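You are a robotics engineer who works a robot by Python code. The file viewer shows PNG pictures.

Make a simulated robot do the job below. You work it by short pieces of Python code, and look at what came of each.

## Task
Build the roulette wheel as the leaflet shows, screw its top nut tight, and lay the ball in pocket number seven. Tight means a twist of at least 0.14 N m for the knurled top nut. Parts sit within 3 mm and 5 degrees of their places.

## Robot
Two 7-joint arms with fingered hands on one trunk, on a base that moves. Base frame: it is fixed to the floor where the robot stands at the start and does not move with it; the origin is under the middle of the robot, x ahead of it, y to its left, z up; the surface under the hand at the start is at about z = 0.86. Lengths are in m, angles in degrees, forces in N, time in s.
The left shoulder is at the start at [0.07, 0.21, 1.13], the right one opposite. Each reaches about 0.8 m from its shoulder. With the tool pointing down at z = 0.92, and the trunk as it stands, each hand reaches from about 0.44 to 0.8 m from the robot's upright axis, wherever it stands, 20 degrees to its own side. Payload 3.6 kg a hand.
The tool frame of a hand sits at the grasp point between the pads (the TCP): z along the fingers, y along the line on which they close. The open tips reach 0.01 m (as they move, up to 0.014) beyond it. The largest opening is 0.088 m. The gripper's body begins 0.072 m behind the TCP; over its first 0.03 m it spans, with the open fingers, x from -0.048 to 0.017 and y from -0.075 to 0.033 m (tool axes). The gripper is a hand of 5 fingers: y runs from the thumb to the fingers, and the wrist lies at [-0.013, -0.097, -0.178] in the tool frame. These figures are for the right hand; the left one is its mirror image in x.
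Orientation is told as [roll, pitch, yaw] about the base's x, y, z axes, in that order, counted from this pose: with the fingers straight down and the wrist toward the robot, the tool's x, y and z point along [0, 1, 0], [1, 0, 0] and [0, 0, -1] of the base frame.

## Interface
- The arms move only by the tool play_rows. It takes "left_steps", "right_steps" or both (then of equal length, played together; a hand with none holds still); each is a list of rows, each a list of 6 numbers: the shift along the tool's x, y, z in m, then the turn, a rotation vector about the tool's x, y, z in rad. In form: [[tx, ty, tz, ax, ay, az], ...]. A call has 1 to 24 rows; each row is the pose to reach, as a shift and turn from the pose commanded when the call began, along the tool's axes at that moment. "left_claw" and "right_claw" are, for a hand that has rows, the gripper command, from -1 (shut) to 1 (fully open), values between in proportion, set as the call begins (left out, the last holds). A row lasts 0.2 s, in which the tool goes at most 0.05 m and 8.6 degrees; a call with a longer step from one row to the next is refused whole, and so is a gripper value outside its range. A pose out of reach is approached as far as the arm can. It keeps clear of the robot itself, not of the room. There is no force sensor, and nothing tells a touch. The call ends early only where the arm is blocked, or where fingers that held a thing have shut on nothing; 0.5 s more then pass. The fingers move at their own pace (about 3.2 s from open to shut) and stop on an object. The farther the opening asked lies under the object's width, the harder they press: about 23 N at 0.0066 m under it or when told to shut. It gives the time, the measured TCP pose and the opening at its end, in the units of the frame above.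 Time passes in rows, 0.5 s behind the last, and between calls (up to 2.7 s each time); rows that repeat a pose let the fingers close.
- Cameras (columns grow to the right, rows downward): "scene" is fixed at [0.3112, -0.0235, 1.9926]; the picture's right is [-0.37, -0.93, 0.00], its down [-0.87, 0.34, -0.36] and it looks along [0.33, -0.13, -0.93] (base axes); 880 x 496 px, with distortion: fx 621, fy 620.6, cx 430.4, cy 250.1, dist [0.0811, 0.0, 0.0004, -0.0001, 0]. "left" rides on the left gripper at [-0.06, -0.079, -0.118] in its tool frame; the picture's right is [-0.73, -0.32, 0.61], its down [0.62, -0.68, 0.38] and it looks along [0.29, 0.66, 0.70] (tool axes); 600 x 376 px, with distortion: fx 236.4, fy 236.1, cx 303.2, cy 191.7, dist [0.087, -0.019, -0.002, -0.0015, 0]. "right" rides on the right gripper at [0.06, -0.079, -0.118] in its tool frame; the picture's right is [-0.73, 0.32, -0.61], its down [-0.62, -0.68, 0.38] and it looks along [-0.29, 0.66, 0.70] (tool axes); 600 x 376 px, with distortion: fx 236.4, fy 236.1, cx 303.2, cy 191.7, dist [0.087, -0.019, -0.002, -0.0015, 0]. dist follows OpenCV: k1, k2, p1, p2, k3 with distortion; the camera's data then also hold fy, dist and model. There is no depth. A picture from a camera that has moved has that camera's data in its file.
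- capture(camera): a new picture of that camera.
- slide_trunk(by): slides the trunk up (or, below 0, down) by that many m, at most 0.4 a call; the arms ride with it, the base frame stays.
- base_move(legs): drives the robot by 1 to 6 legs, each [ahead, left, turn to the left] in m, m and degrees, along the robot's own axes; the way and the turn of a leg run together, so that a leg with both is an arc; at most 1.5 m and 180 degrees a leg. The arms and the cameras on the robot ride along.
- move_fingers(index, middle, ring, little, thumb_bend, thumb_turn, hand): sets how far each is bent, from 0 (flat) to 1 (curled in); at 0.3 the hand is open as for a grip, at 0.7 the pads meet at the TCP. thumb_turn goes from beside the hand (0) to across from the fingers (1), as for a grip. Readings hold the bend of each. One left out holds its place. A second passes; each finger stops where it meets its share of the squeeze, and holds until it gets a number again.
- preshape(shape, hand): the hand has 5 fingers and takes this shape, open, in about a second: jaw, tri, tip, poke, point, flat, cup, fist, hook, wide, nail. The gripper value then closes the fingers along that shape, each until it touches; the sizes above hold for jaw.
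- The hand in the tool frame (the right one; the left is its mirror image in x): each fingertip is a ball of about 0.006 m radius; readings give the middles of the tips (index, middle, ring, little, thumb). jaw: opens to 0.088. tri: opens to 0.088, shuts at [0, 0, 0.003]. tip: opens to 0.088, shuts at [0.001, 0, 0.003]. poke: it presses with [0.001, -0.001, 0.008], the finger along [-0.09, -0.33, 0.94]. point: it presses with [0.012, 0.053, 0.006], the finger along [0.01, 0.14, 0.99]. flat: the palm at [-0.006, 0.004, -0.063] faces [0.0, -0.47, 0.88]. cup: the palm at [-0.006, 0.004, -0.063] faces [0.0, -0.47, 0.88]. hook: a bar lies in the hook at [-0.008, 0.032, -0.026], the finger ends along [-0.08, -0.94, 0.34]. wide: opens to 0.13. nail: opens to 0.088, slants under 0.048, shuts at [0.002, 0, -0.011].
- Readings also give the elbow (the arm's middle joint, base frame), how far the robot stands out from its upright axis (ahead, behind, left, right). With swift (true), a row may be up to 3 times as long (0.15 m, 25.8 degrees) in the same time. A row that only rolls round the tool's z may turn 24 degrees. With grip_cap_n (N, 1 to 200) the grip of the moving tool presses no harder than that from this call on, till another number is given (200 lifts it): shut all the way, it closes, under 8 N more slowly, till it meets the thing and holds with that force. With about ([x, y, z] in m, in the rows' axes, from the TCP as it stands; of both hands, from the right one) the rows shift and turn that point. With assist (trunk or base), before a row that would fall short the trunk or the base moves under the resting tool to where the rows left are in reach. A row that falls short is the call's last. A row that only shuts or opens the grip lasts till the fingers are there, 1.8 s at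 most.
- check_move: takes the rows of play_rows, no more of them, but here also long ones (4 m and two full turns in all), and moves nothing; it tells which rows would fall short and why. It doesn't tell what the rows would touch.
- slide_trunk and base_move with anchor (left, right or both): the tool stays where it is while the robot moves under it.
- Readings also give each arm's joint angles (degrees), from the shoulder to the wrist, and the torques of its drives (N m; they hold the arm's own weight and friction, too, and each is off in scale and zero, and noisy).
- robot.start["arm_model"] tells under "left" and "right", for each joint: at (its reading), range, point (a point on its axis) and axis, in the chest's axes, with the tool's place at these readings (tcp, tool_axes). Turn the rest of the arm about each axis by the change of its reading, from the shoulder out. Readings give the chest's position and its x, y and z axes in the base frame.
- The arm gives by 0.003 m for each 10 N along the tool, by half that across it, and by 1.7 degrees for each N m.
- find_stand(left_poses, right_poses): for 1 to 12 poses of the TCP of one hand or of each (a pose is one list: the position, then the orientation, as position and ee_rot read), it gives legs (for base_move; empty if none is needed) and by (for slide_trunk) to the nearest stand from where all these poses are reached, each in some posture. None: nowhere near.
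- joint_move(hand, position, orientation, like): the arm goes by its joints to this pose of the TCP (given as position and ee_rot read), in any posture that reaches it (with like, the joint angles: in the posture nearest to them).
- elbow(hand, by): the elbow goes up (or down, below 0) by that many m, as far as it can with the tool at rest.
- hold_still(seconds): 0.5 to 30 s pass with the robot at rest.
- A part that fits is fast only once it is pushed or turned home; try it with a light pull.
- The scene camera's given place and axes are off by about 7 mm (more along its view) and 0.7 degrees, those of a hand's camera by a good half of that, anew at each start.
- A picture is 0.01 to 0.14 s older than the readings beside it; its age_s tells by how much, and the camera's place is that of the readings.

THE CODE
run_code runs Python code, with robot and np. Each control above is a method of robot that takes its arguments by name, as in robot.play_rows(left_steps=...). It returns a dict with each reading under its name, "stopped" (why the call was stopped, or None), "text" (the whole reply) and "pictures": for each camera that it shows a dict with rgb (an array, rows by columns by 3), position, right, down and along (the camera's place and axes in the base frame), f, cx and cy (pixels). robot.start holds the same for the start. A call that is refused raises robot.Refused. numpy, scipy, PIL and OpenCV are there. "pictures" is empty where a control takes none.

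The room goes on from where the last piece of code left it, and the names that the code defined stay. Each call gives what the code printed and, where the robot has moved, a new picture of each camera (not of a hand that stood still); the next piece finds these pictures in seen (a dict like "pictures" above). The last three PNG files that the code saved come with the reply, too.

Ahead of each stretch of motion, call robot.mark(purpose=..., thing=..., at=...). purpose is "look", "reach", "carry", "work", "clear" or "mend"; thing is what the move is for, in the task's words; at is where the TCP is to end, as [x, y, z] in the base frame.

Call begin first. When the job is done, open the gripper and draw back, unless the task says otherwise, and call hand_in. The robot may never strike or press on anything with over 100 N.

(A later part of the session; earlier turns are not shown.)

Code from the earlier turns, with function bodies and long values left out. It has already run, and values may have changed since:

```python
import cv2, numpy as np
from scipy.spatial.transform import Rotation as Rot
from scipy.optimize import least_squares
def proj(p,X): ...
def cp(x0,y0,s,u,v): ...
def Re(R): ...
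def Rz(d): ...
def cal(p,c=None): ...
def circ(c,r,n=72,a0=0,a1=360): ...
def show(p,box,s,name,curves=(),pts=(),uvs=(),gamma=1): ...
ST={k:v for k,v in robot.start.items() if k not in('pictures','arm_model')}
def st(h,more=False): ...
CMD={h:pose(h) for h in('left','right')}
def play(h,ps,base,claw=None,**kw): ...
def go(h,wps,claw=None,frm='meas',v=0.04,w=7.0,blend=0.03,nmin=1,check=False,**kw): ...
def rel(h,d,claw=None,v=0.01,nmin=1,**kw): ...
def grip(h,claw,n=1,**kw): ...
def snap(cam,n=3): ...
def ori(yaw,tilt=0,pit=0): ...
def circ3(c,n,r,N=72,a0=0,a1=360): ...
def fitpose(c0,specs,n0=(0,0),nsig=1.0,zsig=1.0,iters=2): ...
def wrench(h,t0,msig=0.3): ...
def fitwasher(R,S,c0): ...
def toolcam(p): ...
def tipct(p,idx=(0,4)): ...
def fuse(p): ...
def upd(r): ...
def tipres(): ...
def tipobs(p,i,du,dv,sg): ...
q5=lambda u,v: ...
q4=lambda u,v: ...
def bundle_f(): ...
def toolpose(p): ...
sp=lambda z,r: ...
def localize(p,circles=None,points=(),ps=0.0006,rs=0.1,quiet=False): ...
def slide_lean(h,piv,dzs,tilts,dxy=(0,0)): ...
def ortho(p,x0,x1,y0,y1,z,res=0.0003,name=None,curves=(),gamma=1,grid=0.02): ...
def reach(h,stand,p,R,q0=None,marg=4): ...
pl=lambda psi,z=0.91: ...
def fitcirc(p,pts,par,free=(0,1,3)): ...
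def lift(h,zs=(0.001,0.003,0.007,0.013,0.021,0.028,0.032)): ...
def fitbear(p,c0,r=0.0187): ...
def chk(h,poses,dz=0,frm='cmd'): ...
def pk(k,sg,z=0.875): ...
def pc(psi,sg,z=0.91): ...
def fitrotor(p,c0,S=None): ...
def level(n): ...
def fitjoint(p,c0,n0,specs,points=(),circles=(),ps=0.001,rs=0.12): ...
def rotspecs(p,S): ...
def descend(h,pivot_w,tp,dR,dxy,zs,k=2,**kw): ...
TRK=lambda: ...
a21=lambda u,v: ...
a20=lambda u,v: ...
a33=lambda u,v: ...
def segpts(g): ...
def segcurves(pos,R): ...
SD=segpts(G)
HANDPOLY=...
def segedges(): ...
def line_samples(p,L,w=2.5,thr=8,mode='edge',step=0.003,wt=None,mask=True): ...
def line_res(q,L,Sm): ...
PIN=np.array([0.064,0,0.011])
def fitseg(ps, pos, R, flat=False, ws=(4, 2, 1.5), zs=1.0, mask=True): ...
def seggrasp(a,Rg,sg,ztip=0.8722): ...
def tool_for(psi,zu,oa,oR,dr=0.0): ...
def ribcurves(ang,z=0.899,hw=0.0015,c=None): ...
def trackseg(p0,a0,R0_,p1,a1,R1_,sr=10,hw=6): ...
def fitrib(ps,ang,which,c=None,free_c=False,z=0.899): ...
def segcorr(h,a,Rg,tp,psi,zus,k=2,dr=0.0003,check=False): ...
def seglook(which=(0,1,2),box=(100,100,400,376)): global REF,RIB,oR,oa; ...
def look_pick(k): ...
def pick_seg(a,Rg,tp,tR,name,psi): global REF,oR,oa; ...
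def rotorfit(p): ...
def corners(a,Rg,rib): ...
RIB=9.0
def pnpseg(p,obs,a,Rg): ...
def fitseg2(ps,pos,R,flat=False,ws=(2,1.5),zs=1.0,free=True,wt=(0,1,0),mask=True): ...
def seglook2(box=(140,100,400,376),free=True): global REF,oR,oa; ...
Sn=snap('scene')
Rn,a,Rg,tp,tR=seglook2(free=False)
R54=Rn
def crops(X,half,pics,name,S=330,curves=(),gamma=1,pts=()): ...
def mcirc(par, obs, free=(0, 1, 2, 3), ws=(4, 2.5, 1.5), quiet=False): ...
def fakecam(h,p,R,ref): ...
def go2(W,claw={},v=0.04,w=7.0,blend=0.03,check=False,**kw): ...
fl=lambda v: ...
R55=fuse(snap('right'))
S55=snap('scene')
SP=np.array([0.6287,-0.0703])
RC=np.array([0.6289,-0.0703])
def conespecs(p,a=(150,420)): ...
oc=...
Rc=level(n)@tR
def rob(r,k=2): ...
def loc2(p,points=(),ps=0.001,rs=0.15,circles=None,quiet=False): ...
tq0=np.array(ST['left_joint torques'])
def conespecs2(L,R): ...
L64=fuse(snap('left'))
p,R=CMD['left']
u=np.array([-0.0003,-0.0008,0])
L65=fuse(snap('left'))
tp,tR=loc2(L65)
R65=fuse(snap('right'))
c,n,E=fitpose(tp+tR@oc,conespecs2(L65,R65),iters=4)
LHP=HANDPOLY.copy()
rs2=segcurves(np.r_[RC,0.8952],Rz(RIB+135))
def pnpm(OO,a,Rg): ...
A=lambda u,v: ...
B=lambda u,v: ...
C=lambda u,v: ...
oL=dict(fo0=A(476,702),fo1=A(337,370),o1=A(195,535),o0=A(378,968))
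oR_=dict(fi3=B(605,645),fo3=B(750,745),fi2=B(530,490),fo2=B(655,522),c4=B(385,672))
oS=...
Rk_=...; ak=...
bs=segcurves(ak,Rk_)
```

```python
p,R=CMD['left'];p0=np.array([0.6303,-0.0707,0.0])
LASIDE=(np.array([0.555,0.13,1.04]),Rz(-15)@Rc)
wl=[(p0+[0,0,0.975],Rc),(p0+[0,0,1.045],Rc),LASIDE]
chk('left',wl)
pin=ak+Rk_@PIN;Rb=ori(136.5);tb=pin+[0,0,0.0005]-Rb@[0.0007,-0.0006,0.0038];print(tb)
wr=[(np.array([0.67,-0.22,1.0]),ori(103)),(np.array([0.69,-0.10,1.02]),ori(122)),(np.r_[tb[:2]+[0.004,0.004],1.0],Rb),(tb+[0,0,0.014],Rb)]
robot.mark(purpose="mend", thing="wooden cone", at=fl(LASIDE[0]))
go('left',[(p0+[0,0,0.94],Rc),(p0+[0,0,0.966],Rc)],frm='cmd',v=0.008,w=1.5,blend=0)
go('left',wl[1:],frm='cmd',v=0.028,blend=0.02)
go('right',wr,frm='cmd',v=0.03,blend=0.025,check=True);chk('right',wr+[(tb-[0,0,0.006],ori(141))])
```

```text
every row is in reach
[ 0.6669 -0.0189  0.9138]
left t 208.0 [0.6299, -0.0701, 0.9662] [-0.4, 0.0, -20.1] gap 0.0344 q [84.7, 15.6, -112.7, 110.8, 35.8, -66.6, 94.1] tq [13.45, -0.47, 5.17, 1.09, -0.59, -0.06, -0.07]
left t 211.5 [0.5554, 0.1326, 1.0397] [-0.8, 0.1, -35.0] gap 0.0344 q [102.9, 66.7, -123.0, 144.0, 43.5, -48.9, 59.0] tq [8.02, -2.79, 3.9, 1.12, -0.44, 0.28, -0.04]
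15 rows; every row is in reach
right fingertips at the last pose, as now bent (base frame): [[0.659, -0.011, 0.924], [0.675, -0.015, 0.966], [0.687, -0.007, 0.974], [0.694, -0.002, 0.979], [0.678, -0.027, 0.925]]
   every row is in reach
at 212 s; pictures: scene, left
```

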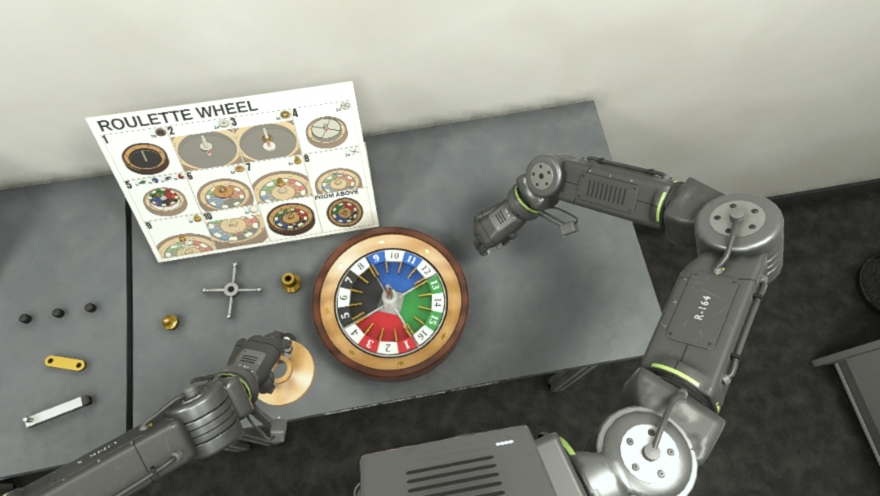

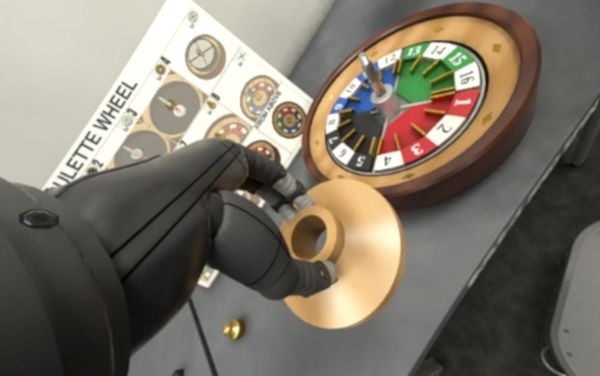

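```python
L66=fuse(snap('left'));loc2(L66);R66=fuse(snap('right'));S66=snap('scene')
SPUV=cp(340,50,12,772,216)
loc2(R66,points=[(np.r_[SP,0.9918],SPUV)])
print(fitrib([S66],RIB,(0,1,2,3),c=RC))
WT=(0.5,0.5,-0.5);SG={}
for nm,d in (('red',135),('black',45),('blue',-45),('green',-135)):
    s0=(ak,Rk_) if nm=='black' else (np.r_[RC,0.8953]+(Rz(RIB+d)@[0.001,0,0]),Rz(RIB+d))
    print(nm);SG[nm]=fitseg2([L66,R66,S66],*s0,ws=(2,1.5,1.2),free=False,wt=WT);corners(*SG[nm],RIB)
cv_=sum([segcurves(*SG[k]) for k in SG],[])
show(L66,(310,30,500,190),6,'a.png',cv_)
show(L66,(310,30,500,190),6,'c.png')
show(R66,(270,40,400,190),8,'b.png',cv_)
```

```text
own [ 0.17 -0.14  0.54] [0.02 0.14 0.  ] sd [0.56 0.53 0.6 ] n [118] med 0.12
own [0.22 0.61 0.32] [-0.24  0.13 -0.02] sd [0.63 0.44 0.56] n [71] med 0.4
rib 9.54 [ 0.6287 -0.07  ] [75]
9.539812164627175
red
apex2 [ 0.6281 -0.0697  0.8945] pin [ 0.5759 -0.0329  0.906 ] rpy [  0.17  -0.46 144.83] n [62, 58, 65] [40, 26, 40] med 0.19
c0 [-28.4   2.3  -0.3] 28.5 | c4 [-3.1 28.4 -0.4] 28.5 | o0 [-96.2   1.4   0.2] 96.2 | o1 [-89.6  35.7   0.3] 96.4 | o2 [-69.2  67.3   0.3] 96.5 | o3 [-38.2  88.5   0.1] 96.4 | o4 [-4.1 96.1 -0.2] 96.2 | 
black
apex2 [ 0.6289 -0.0706  0.9012] pin [ 0.6674 -0.0189  0.9091] rpy [-2.71  2.75 52.85] n [63, 34, 62] [38, 9, 40] med 0.21
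c0 [ 2.5 27.3  4.3] 27.4 | c4 [27.7  1.1  6. ] 27.7 | o0 [ 3.8 94.9 -0.3] 94.9 | o1 [37.9 87.1  0.2] 95.0 | o2 [68.8 65.7  1.6] 95.1 | o3 [89.  34.2  3.7] 95.3 | o4 [95.5 -0.1  6. ] 95.5 | 
blue
apex2 [ 0.6305 -0.0711  0.8955] pin [ 0.6822 -0.1089  0.9065] rpy [ -0.2   -0.04 -36.25] n [53, 11, 60] [30, 9, 40] med 0.16
c0 [29.2 -3.1  0.4] 29.3 | c4 [  3.4 -28.7   0.5] 28.9 | o0 [96.9 -3.5  0.3] 97.0 | o1 [ 89.7 -37.7   0.4] 97.3 | o2 [ 68.7 -68.9   0.5] 97.3 | o3 [ 37.4 -89.5   0.6] 97.0 | o4 [  3.1 -96.5   0.7] 96.6 | 
green
apex2 [ 0.6287 -0.0705  0.8959] pin [ 0.5911 -0.1223  0.9067] rpy [  -0.19    0.21 -125.94] n [58, 68, 71] [38, 40, 40] med 0.19
c0 [ -2.2 -27.8   0.8] 27.9 | c4 [-27.9  -2.1   0.9] 28.0 | o0 [ -2.2 -95.6   0.5] 95.6 | o1 [-36.4 -88.5   0.5] 95.7 | o2 [-67.7 -67.7   0.6] 95.8 | o3 [-88.5 -36.5   0.7] 95.8 | o4 [-95.7  -2.3   0.9] 95.7 |
at 212 s; pictures: a.png, c.png, b.png
```

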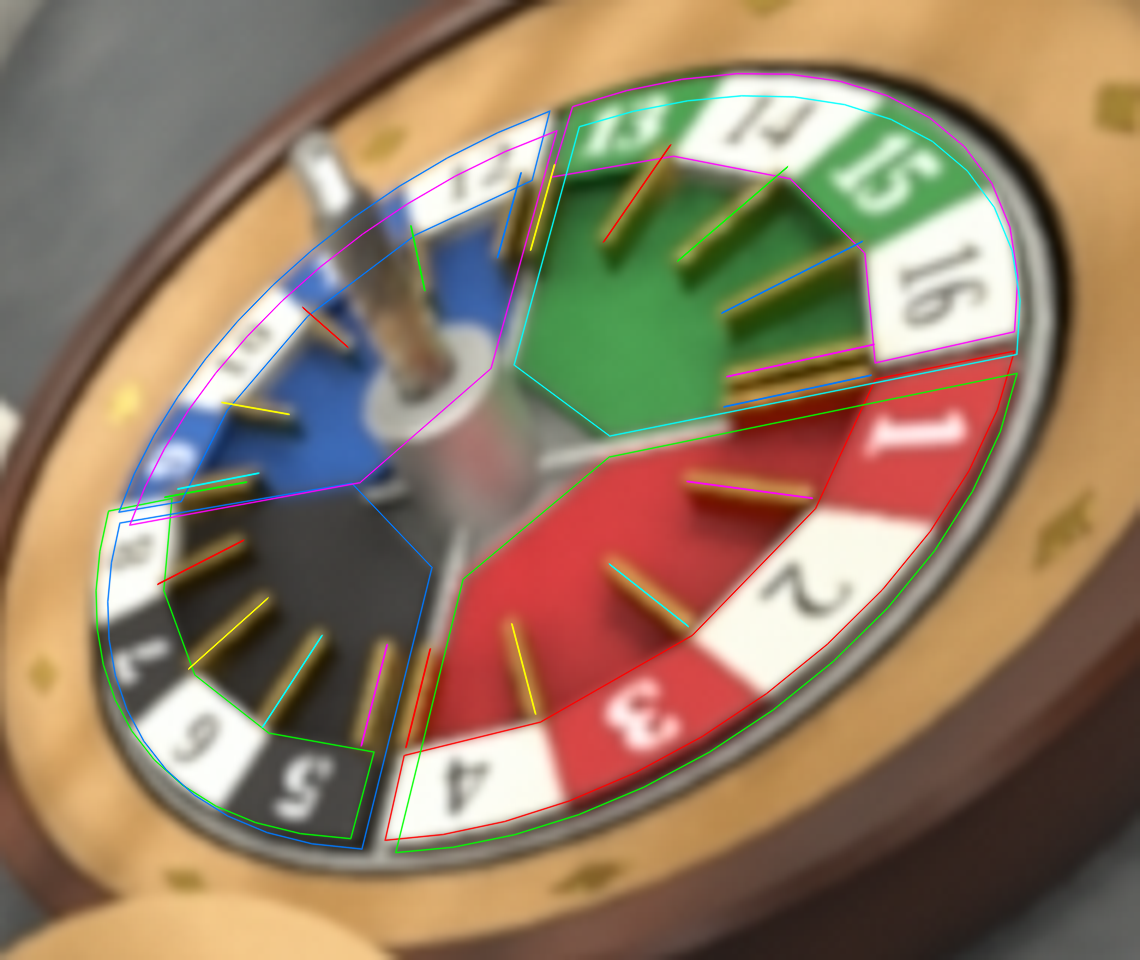

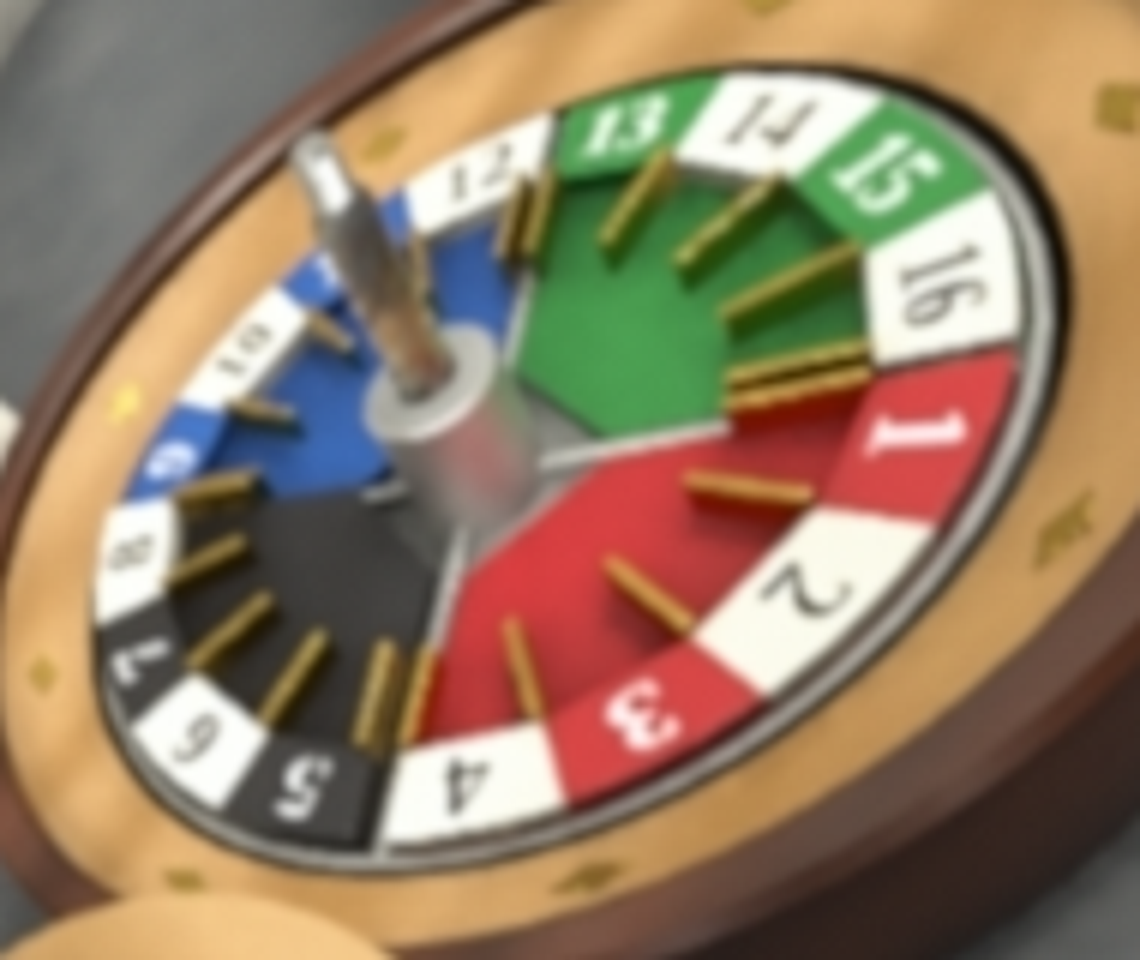

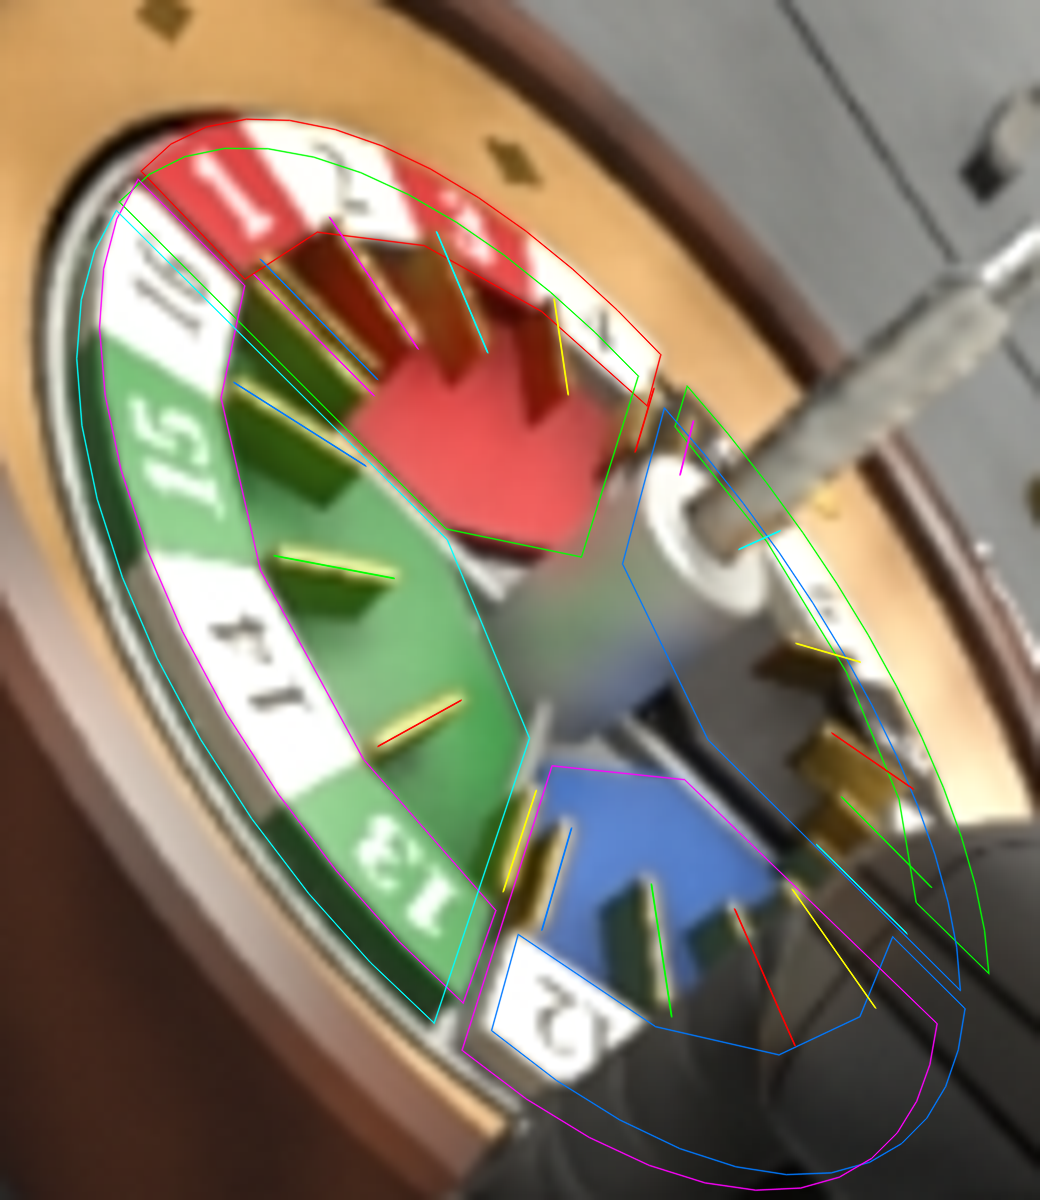

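```python
RIB=9.1;psi=RIB+45
ak,Rk_=SG['black'];pin=ak+Rk_@PIN;Rb=ori(137);tb=pin+[0,0,0.0005]-Rb@[0.0007,-0.0006,0.0038]
wr=[(np.array([0.67,-0.22,1.0]),ori(103)),(np.array([0.69,-0.10,1.02]),ori(122)),(np.r_[tb[:2]+[0.004,0.004],1.0],Rb),(tb+[0,0,0.014],Rb)]
robot.mark(purpose="mend", thing="black segment", at=fl(tb))
go('right',wr,frm='cmd',v=0.03,blend=0.025)
def look3(a,Rg,box=(180,140,400,376)):
    global Rn,Ln,Sn
    Rn=fuse(snap('right'));tp,tR=loc2(Rn);Ln=fuse(snap('left'));loc2(Ln);Sn=snap('scene')
    a,Rg=fitseg2([Ln,Rn,Sn],a,Rg,ws=(3,2,1.5,1.2),free=False,wt=WT);corners(a,Rg,RIB);print('pin in tool',tR.T@(a+Rg@PIN-tp),'tcp',tp,'cmd',CMD['right'][0])
    show(Rn,box,4.5,'a.png',segcurves(a,Rg),gamma=0.8);show(Ln,(310,70,440,190),8,'b.png',segcurves(a,Rg),gamma=0.8)
    return a,Rg,tp,tR
a,Rg,tp,tR=look3(ak,Rk_)
```

```text
right t 215.8 [0.669, -0.0176, 0.9291] [0.0, 0.0, 136.5] gap 0.016 q [79.1, 11.8, -109.1, 60.7, 130.8, -68.7, -101.7] tq [16.34, 0.06, 4.93, -0.61, 0.32, -0.08, 0.03]
own [ 0.2  -0.74 -0.09] [-0.06 -0.1   0.01] sd [0.44 0.54 0.21] n [49] med 0.1
own [ 0.3  -0.21  0.11] [0.08 0.16 0.01] sd [0.57 0.52 0.6 ] n [105] med 0.1
apex2 [ 0.6278 -0.0698  0.9013] pin [ 0.6668 -0.0185  0.9099] rpy [-2.51  2.14 52.34] n [50, 30, 35] [32, 37, 33] med 0.19
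c0 [ 1.8 28.3  4.7] 28.3 | c4 [26.7  1.8  6.3] 26.8 | o0 [ 3.9 95.9  0.8] 96.0 | o1 [37.9 87.7  1.4] 95.6 | o2 [68.5 66.   2.7] 95.2 | o3 [88.4 34.2  4.6] 94.8 | o4 [94.5 -0.2  6.6] 94.5 | 
pin in tool [0.0015 0.0012 0.0185] tcp [ 0.6686 -0.0183  0.9284] cmd [ 0.6675 -0.018   0.9274]
at 216 s; pictures: scene, right, a.png, b.png
```

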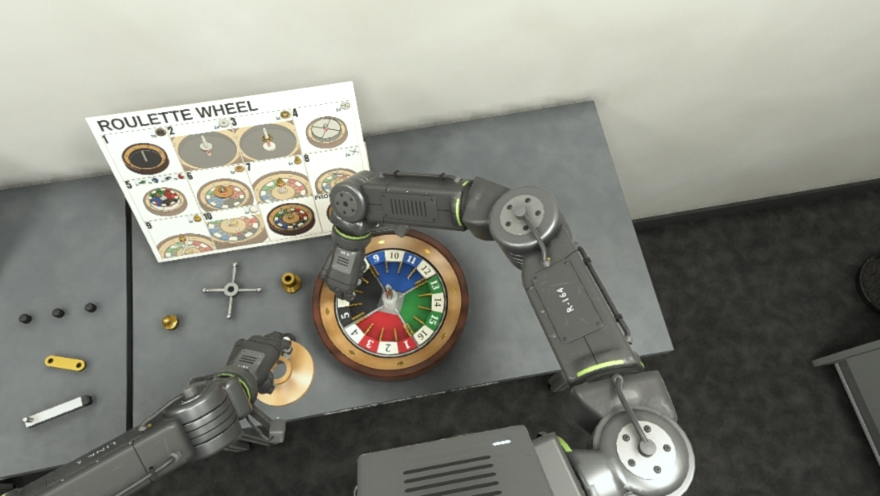

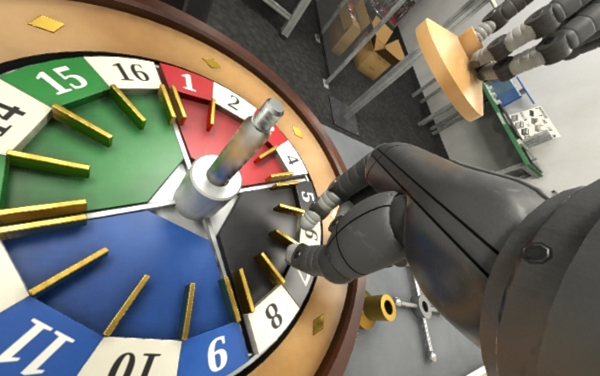

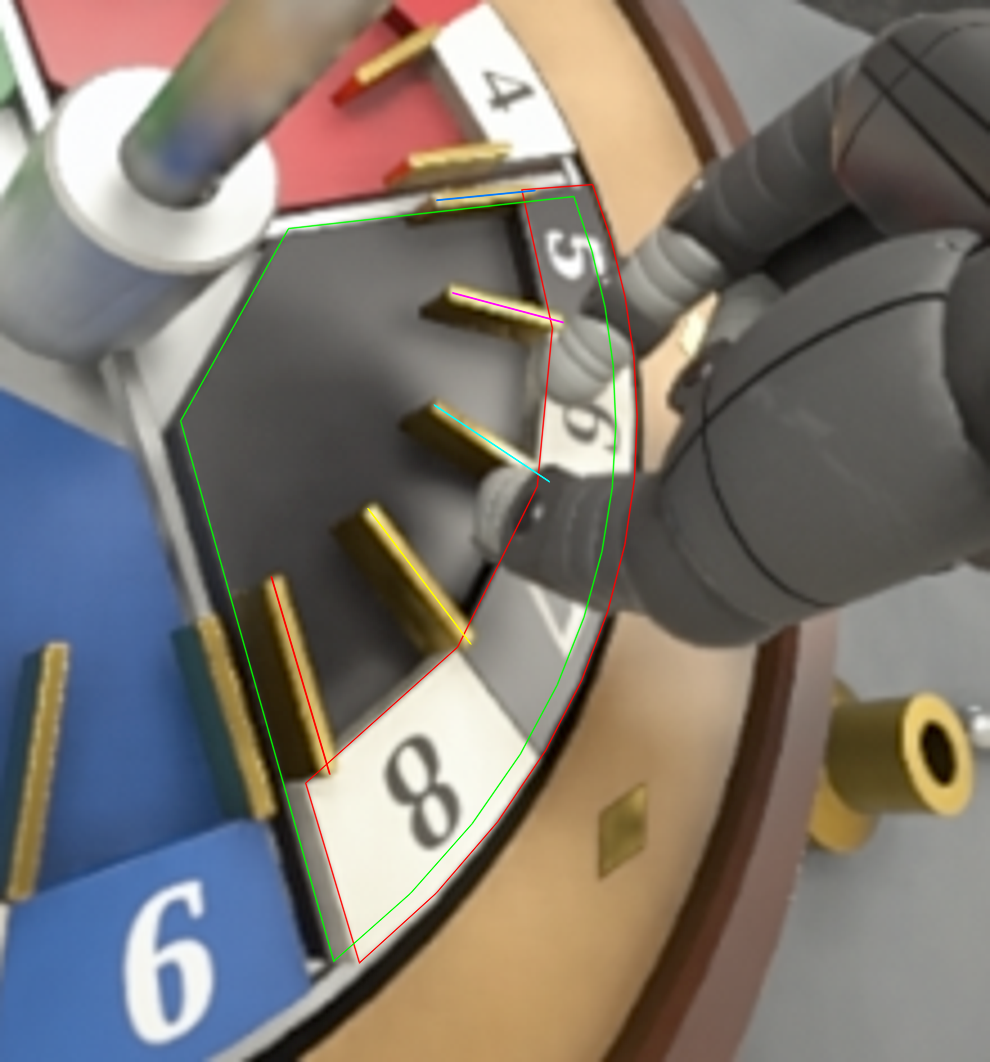

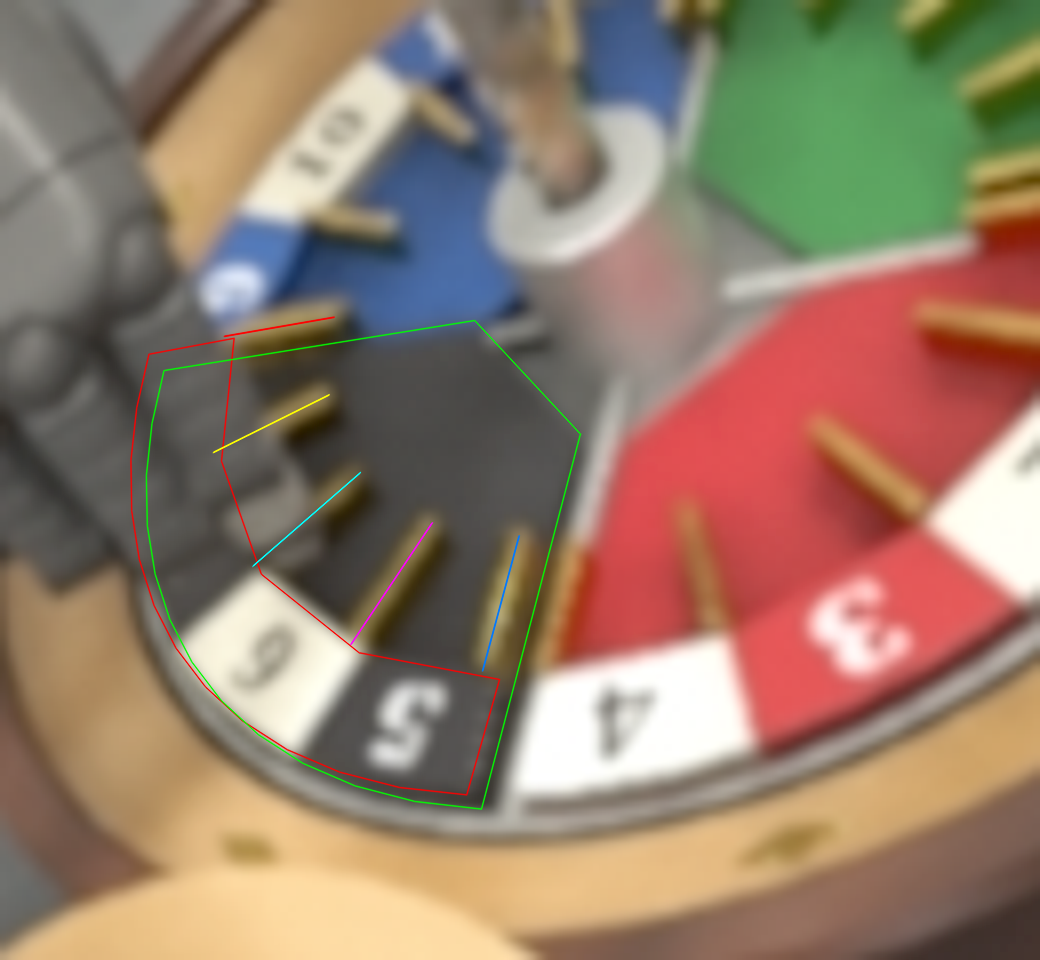

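```python
REF=(Rn,a,Rg)
d=tR.T@(a+Rg@PIN-tp)-[0.0007,-0.0006,0.0043]
tq0=np.array(ST['right_joint torques'])
rel('right',(tR@d)*[0.6,0.6,1]+[0,0,0.0005],v=0.007);wrench('right',tq0,0.05)
grip('right',-1,grip_cap_n=8)
a,Rg,tp,tR=look3(a,Rg)
lift('right',(0.001,0.002,0.003))
a,Rg,tp,tR=look3(a+[0,0,0.002],Rg)
print(fitseg2([Rn,Ln],*SG['green'],flat=True,zs=1e-5,ws=(3,2,1.5),free=False,wt=WT)[0])
```

```text
right t 217.1 [0.6664, -0.0175, 0.9141] [0.0, 0.0, 136.5] gap 0.0161 q [77.3, 11.1, -108.9, 58.8, 130.0, -68.5, -102.9] tq [14.51, -1.02, 4.11, -0.62, 0.23, -0.05, 0.04]
F [ 0.8 -1.   3.4] M [ 0.026 -0.021 -0.   ] res [ 0.3  2.4 -0.   2.3  0.   0.7 -0.2]
right t 218.7 [0.6674, -0.0179, 0.913] [0.0, 0.0, 136.5] gap 0.0 q [77.3, 11.1, -108.9, 58.7, 130.0, -68.5, -102.9] tq [14.96, 0.36, 4.16, -0.3, 0.17, -0.07, 0.05]
  tips [[0.0017, 0.0027, 0.0023], [-0.0062, -0.0035, -0.0447], [-0.0215, -0.0061, -0.0509], [-0.0297, -0.0066, -0.056], [-0.0004, -0.0065, 0.0011]] bend [0.69, 0.97, 0.99, 1.0, 0.69, 1.0] elbow [0.5519, -0.259, 1.2157] chest [0.1862, -0.0184, 1.2921]
own [-0.07 -0.53  0.27] [-0.03 -0.17  0.01] sd [0.44 0.53 0.2 ] n [43] med 0.19
own [ 0.32 -0.23  0.1 ] [0.08 0.17 0.01] sd [0.57 0.52 0.62] n [99] med 0.1
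apex2 [ 0.6297 -0.0728  0.9024] pin [ 0.6679 -0.0208  0.9096] rpy [-2.38  3.41 53.31] n [45, 32, 28] [26, 24, 30] med 0.15
c0 [ 2.7 25.   5.4] 25.2 | c4 [28.1 -1.   6.9] 28.1 | o0 [ 3.6 92.6  0.6] 92.7 | o1 [37.7 85.   0.7] 93.0 | o2 [68.7 63.9  1.7] 93.8 | o3 [89.1 32.4  3.7] 94.9 | o4 [95.9 -1.8  6.1] 95.9 | 
pin in tool [ 0.0011 -0.0014  0.0048] tcp [ 0.6676 -0.019   0.9144] cmd [ 0.6664 -0.0176  0.9137]
right t 219.9 [0.6677, -0.0167, 0.9174] [0.0, 0.0, 136.5] gap 0.0 q [77.5, 11.1, -108.7, 59.1, 129.9, -68.5, -102.5] tq [15.42, -0.88, 5.13, -0.34, 0.48, -0.19, 0.03]
  tips [[0.0008, 0.0027, 0.0034], [-0.0074, -0.0018, -0.0497], [-0.0216, -0.0044, -0.0551], [-0.0309, -0.0046, -0.0587], [-0.0004, -0.0065, 0.0011]] bend [0.69, 1.0, 1.0, 1.0, 0.69, 1.0] elbow [0.5508, -0.2599, 1.2175] chest [0.1866, -0.0186, 1.2921]
own [ 0.07 -0.9  -0.93] [-0.04 -0.09  0.02] sd [0.44 0.53 0.2 ] n [43] med 0.1
own [ 0.25 -0.19  0.13] [0.08 0.16 0.01] sd [0.57 0.52 0.61] n [101] med 0.11
apex2 [ 0.6297 -0.0718  0.905 ] pin [ 0.668  -0.0197  0.9118] rpy [-2.22  3.75 53.29] n [47, 32, 23] [26, 24, 31] med 0.15
c0 [ 2.9 26.   8. ] 26.2 | c4 [28.3  0.   9.4] 28.3 | o0 [ 3.8 93.6  3. ] 93.7 | o1 [37.9 86.   2.9] 94.0 | o2 [68.9 64.8  3.8] 94.6 | o3 [89.3 33.4  5.7] 95.4 | o4 [96.  -0.9  8.1] 96.0 | 
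pin in tool [ 0.0011 -0.0015  0.0046] tcp [ 0.6676 -0.0179  0.9164] cmd [ 0.6664 -0.0176  0.9167]
apex2 [ 0.6287 -0.0702  0.8959] pin [ 0.5913 -0.1222  0.9067] rpy [  -0.18    0.21 -125.68] n [42, 58] [39, 40] med 0.22
[ 0.6287 -0.0702  0.8959]
at 220 s; pictures: scene, right, a.png, b.png
```

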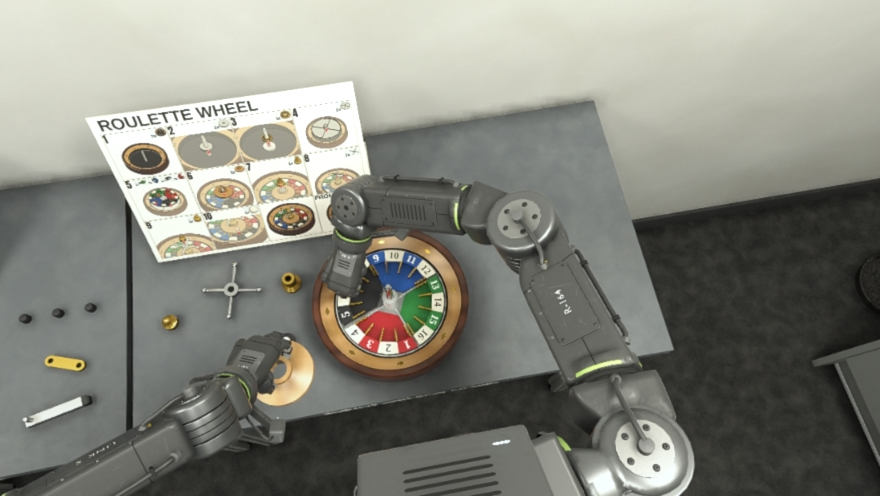

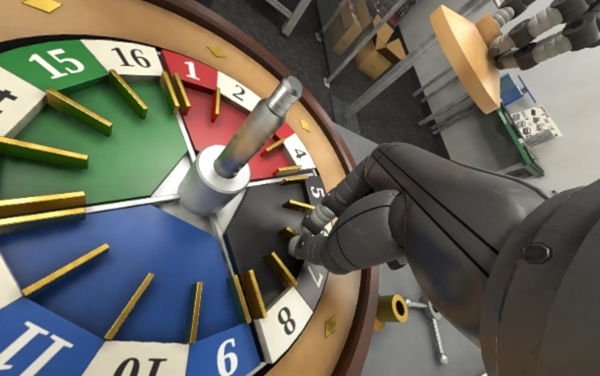

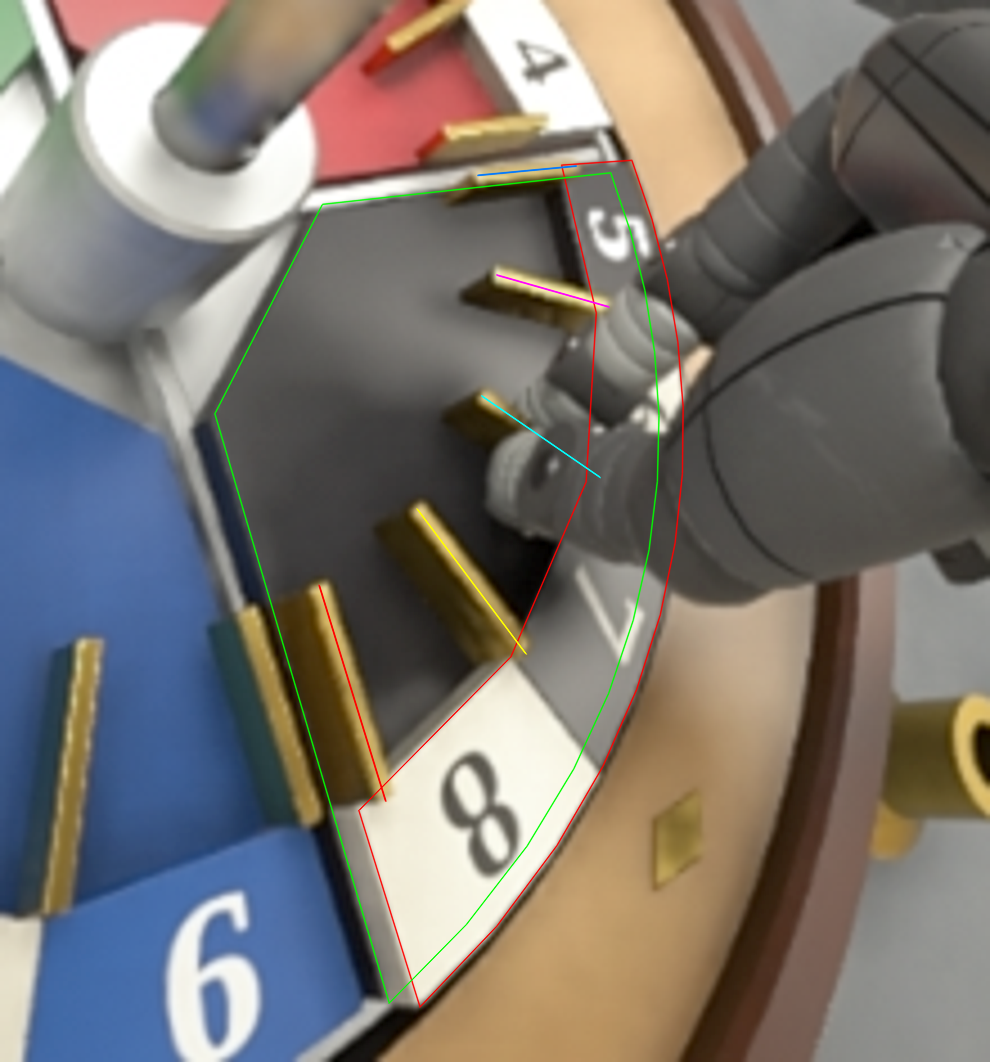

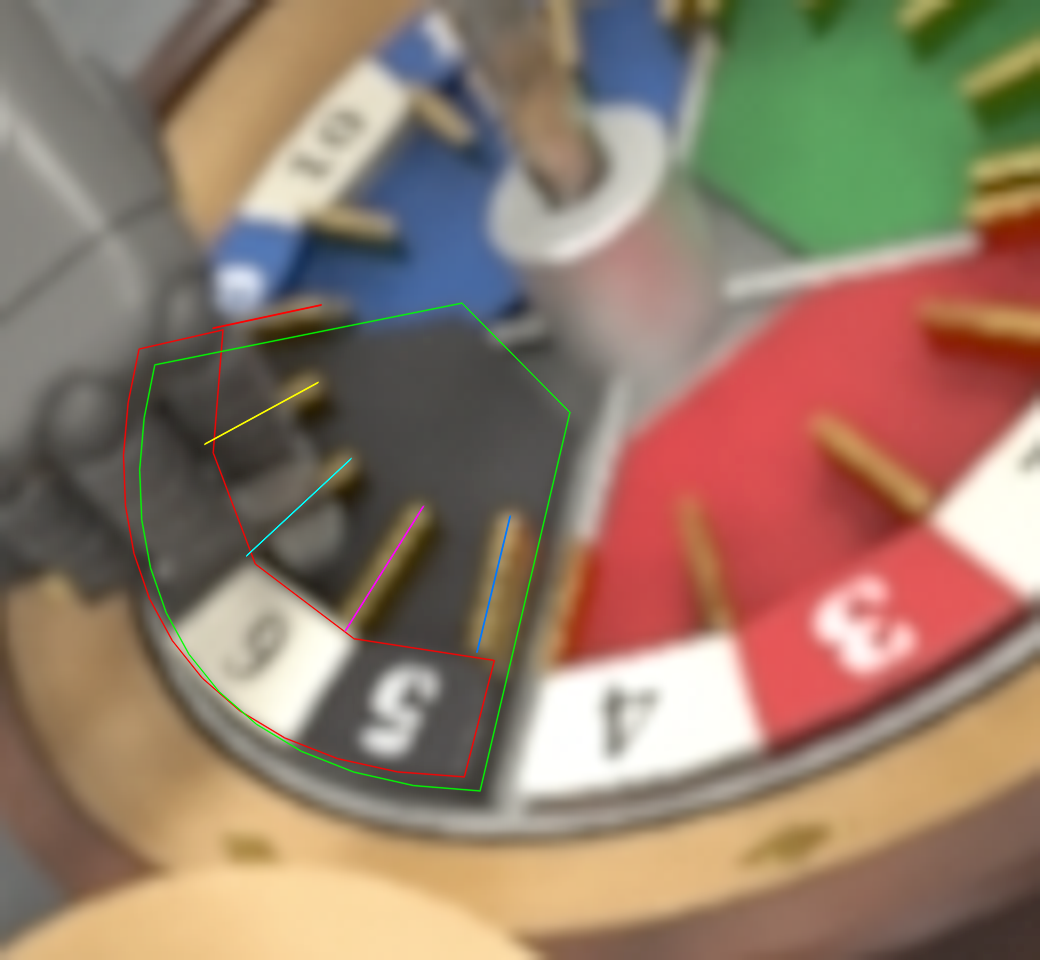

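```python
U=a+Rg@[0.064,0,0];Ut=np.r_[RC,0]+Rz(psi)@[0.0649,0.0003,0];print(U,Ut)
descend('right',U,tp,Rz(0.8),(Ut-U)[:2],(0,0),k=2)
a,Rg,tp,tR=look3(U+np.r_[(Ut-U)[:2],0]-Rz(0.8)@Rg@[0.064,0,0],Rz(0.8)@Rg)
loc=lambda k:Rz(-RIB)@(a+Rg@np.r_[SD[k][:2],0]-np.r_[RC,0.895])*1000
if min(loc('c4')[1],loc('o4')[1],loc('c0')[0],loc('o0')[0])>1.7:
    U=a+Rg@[0.064,0,0];yw=Rot.from_matrix(Rg).as_euler('xyz',degrees=True)[2];dz=U[2]-0.8945
    descend('right',U,tp,Rz(yw)@Rg.T,(0,0),dz*np.array([0.2,0.45,0.7,0.9,1]),k=4)
    wrench('right',tq0,0.05)
    a,Rg,tp,tR=look3(np.r_[U[:2],0.8953]-Rz(yw)@[0.064,0,0],Rz(yw))
```

```text
[ 0.6679 -0.0206  0.9009] [ 0.6667 -0.0176  0.    ]
right t 220.7 [0.6664, -0.0136, 0.916] [0.2, 0.1, 137.7] gap 0.0 q [77.3, 10.4, -108.7, 58.4, 129.8, -69.2, -103.1] tq [15.62, -1.02, 5.09, -0.52, 0.53, -0.21, 0.05]
own [-0.01 -1.04 -1.13] [-0.06 -0.04  0.02] sd [0.44 0.54 0.2 ] n [44] med 0.11
own [ 0.21 -0.2   0.14] [0.08 0.15 0.  ] sd [0.57 0.52 0.61] n [100] med 0.1
apex2 [ 0.6291 -0.0693  0.9034] pin [ 0.6667 -0.0169  0.9108] rpy [-2.31  3.24 54.01] n [49, 32, 35] [26, 24, 27] med 0.24
c0 [ 2.4 28.5  6.5] 28.6 | c4 [28.1  2.9  8. ] 28.2 | o0 [ 2.4 96.2  1.9] 96.2 | o1 [36.7 89.   2. ] 96.3 | o2 [67.9 68.2  3. ] 96.3 | o3 [88.7 37.   4.9] 96.1 | o4 [95.9  2.9  7.2] 95.9 | 
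pin in tool [ 0.0009 -0.0015  0.0047] tcp [ 0.6662 -0.0152  0.9155] cmd [ 0.6652 -0.0146  0.9167]
right t 222.1 [0.6672, -0.0159, 0.9134] [-3.2, -2.7, 137.5] gap 0.0 q [75.5, 12.4, -106.4, 58.8, 130.6, -68.4, -106.8] tq [12.54, -0.15, 3.48, -0.82, -0.04, -0.05, -0.01]
F [ 1.1 -0.6  6.4] M [-0.036 -0.036  0.004] res [ 3.   0.1 -2.3  2.7 -0.4  0.8  0.6]
own [-0.66 -0.59  0.11] [ 0.02 -0.09  0.03] sd [0.45 0.54 0.21] n [44] med 0.25
own [ 0.31 -0.33  0.13] [0.12 0.17 0.  ] sd [0.58 0.52 0.62] n [99] med 0.19
apex2 [ 0.6294 -0.0695  0.9022] pin [ 0.6667 -0.0168  0.9087] rpy [-1.89  4.01 54.34] n [44, 30, 30] [20, 22, 28] med 0.23
c0 [ 2.4 28.3  5.1] 28.4 | c4 [28.2  2.8  6.3] 28.4 | o0 [ 2.  95.9  0.2] 95.9 | o1 [36.3 88.9 -0.2] 96.1 | o2 [67.6 68.3  0.5] 96.1 | o3 [88.7 37.2  2.2] 96.2 | o4 [96.   3.1  4.5] 96.0 | 
pin in tool [ 0.0006 -0.0008  0.005 ] tcp [ 0.6665 -0.0162  0.9137] cmd [ 0.6652 -0.0157  0.9115]
at 222 s; pictures: scene, right, a.png, b.png
```

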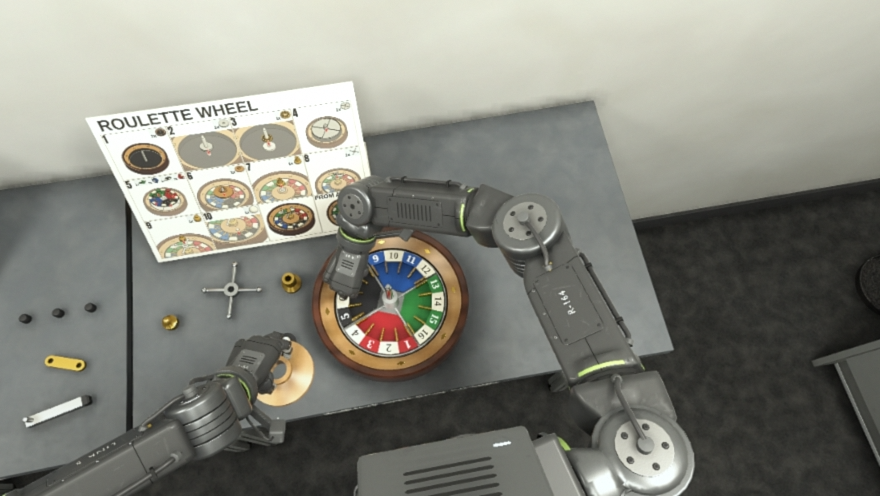

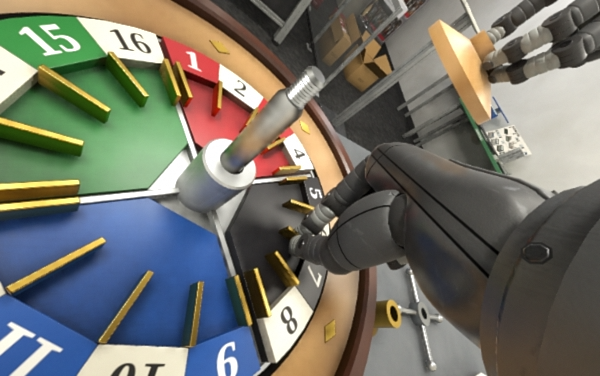

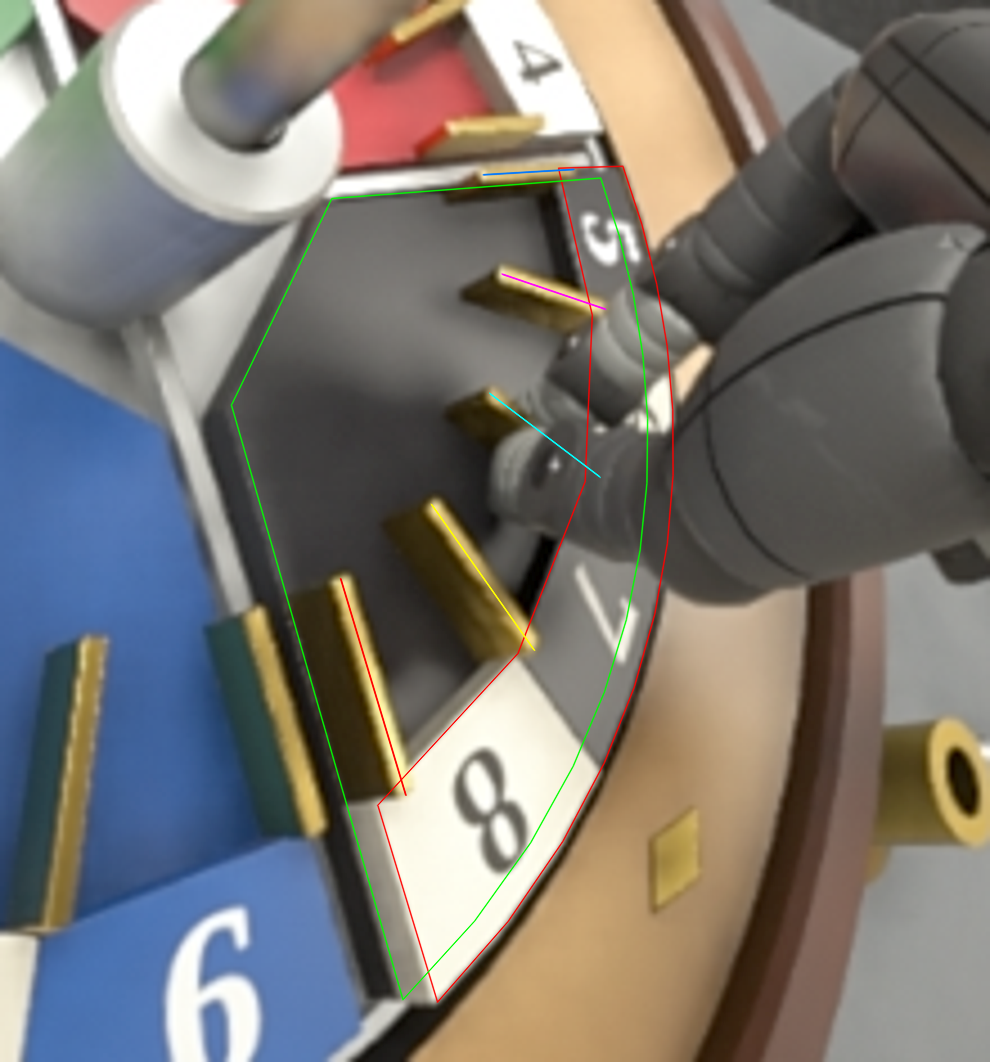

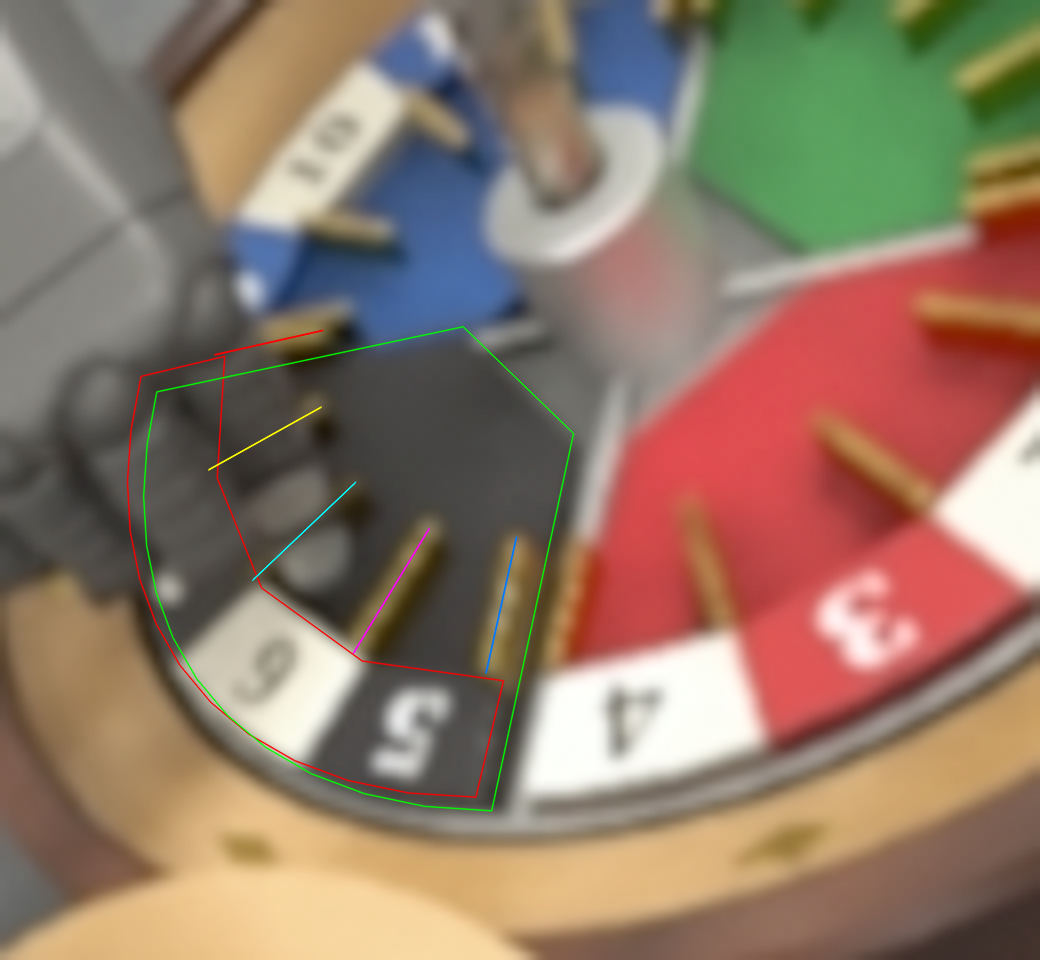

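```python
for nm in ('green','blue','red'):
    x=fitseg2([Rn,Ln,Sn],*SG[nm],ws=(4,3,2,1.5,1.2),free=False,wt=WT);corners(*x,RIB)
bot=np.array([a+Rg@np.r_[SD[k][:2],0] for k in ('c0','c4','o4','o3','o2','o1','o0')])
show(Rn,(190,190,300,376),6,'a.png',[bot]+ribcurves(RIB,c=RC)[:1],gamma=0.6)
show(Rn,(235,320,295,376),16,'b.png',gamma=0.5)
```

```text
apex2 [ 0.6285 -0.0704  0.8976] pin [ 0.5918 -0.1229  0.9082] rpy [   0.11    0.38 -124.95] n [34, 64, 69] [37, 39, 40] med 0.17
c0 [ -1.9 -27.8   2.5] 27.8 | c4 [-28.   -2.5   2.4] 28.1 | o0 [ -0.8 -95.5   2.3] 95.5 | o1 [-35.2 -89.    2.1] 95.7 | o2 [-66.8 -68.7   2. ] 95.8 | o3 [-88.1 -37.8   2. ] 95.8 | o4 [-95.8  -3.6   2. ] 95.9 | 
apex2 [ 0.6284 -0.073   0.8968] pin [ 0.6818 -0.1086  0.9066] rpy [ -0.4    1.12 -33.77] n [28, 45, 53] [21, 25, 40] med 0.24
c0 [26.8 -3.5  1.3] 27.1 | c4 [  2.1 -30.2   1.6] 30.3 | o0 [94.5 -1.   0. ] 94.5 | o1 [ 88.7 -35.5  -0.1] 95.5 | o2 [ 69.1 -67.5  -0. ] 96.6 | o3 [ 38.6 -89.5   0.4] 97.5 | o4 [  4.7 -97.9   1. ] 98.0 | 
apex2 [ 0.6274 -0.07    0.8957] pin [ 0.5748 -0.0336  0.9069] rpy [  0.78  -0.15 145.48] n [49, 67, 67] [40, 37, 39] med 0.21
c0 [-29.1   1.8   1. ] 29.2 | c4 [-4.  28.2  0.5] 28.4 | o0 [-96.9   0.2   1.8] 96.9 | o1 [-90.6  34.6   1.4] 97.0 | o2 [-70.5  66.4   0.9] 96.9 | o3 [-39.8  88.    0.4] 96.5 | o4 [-5.7 95.9 -0. ] 96.1 | 
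at 222 s; pictures: a.png, b.png
```

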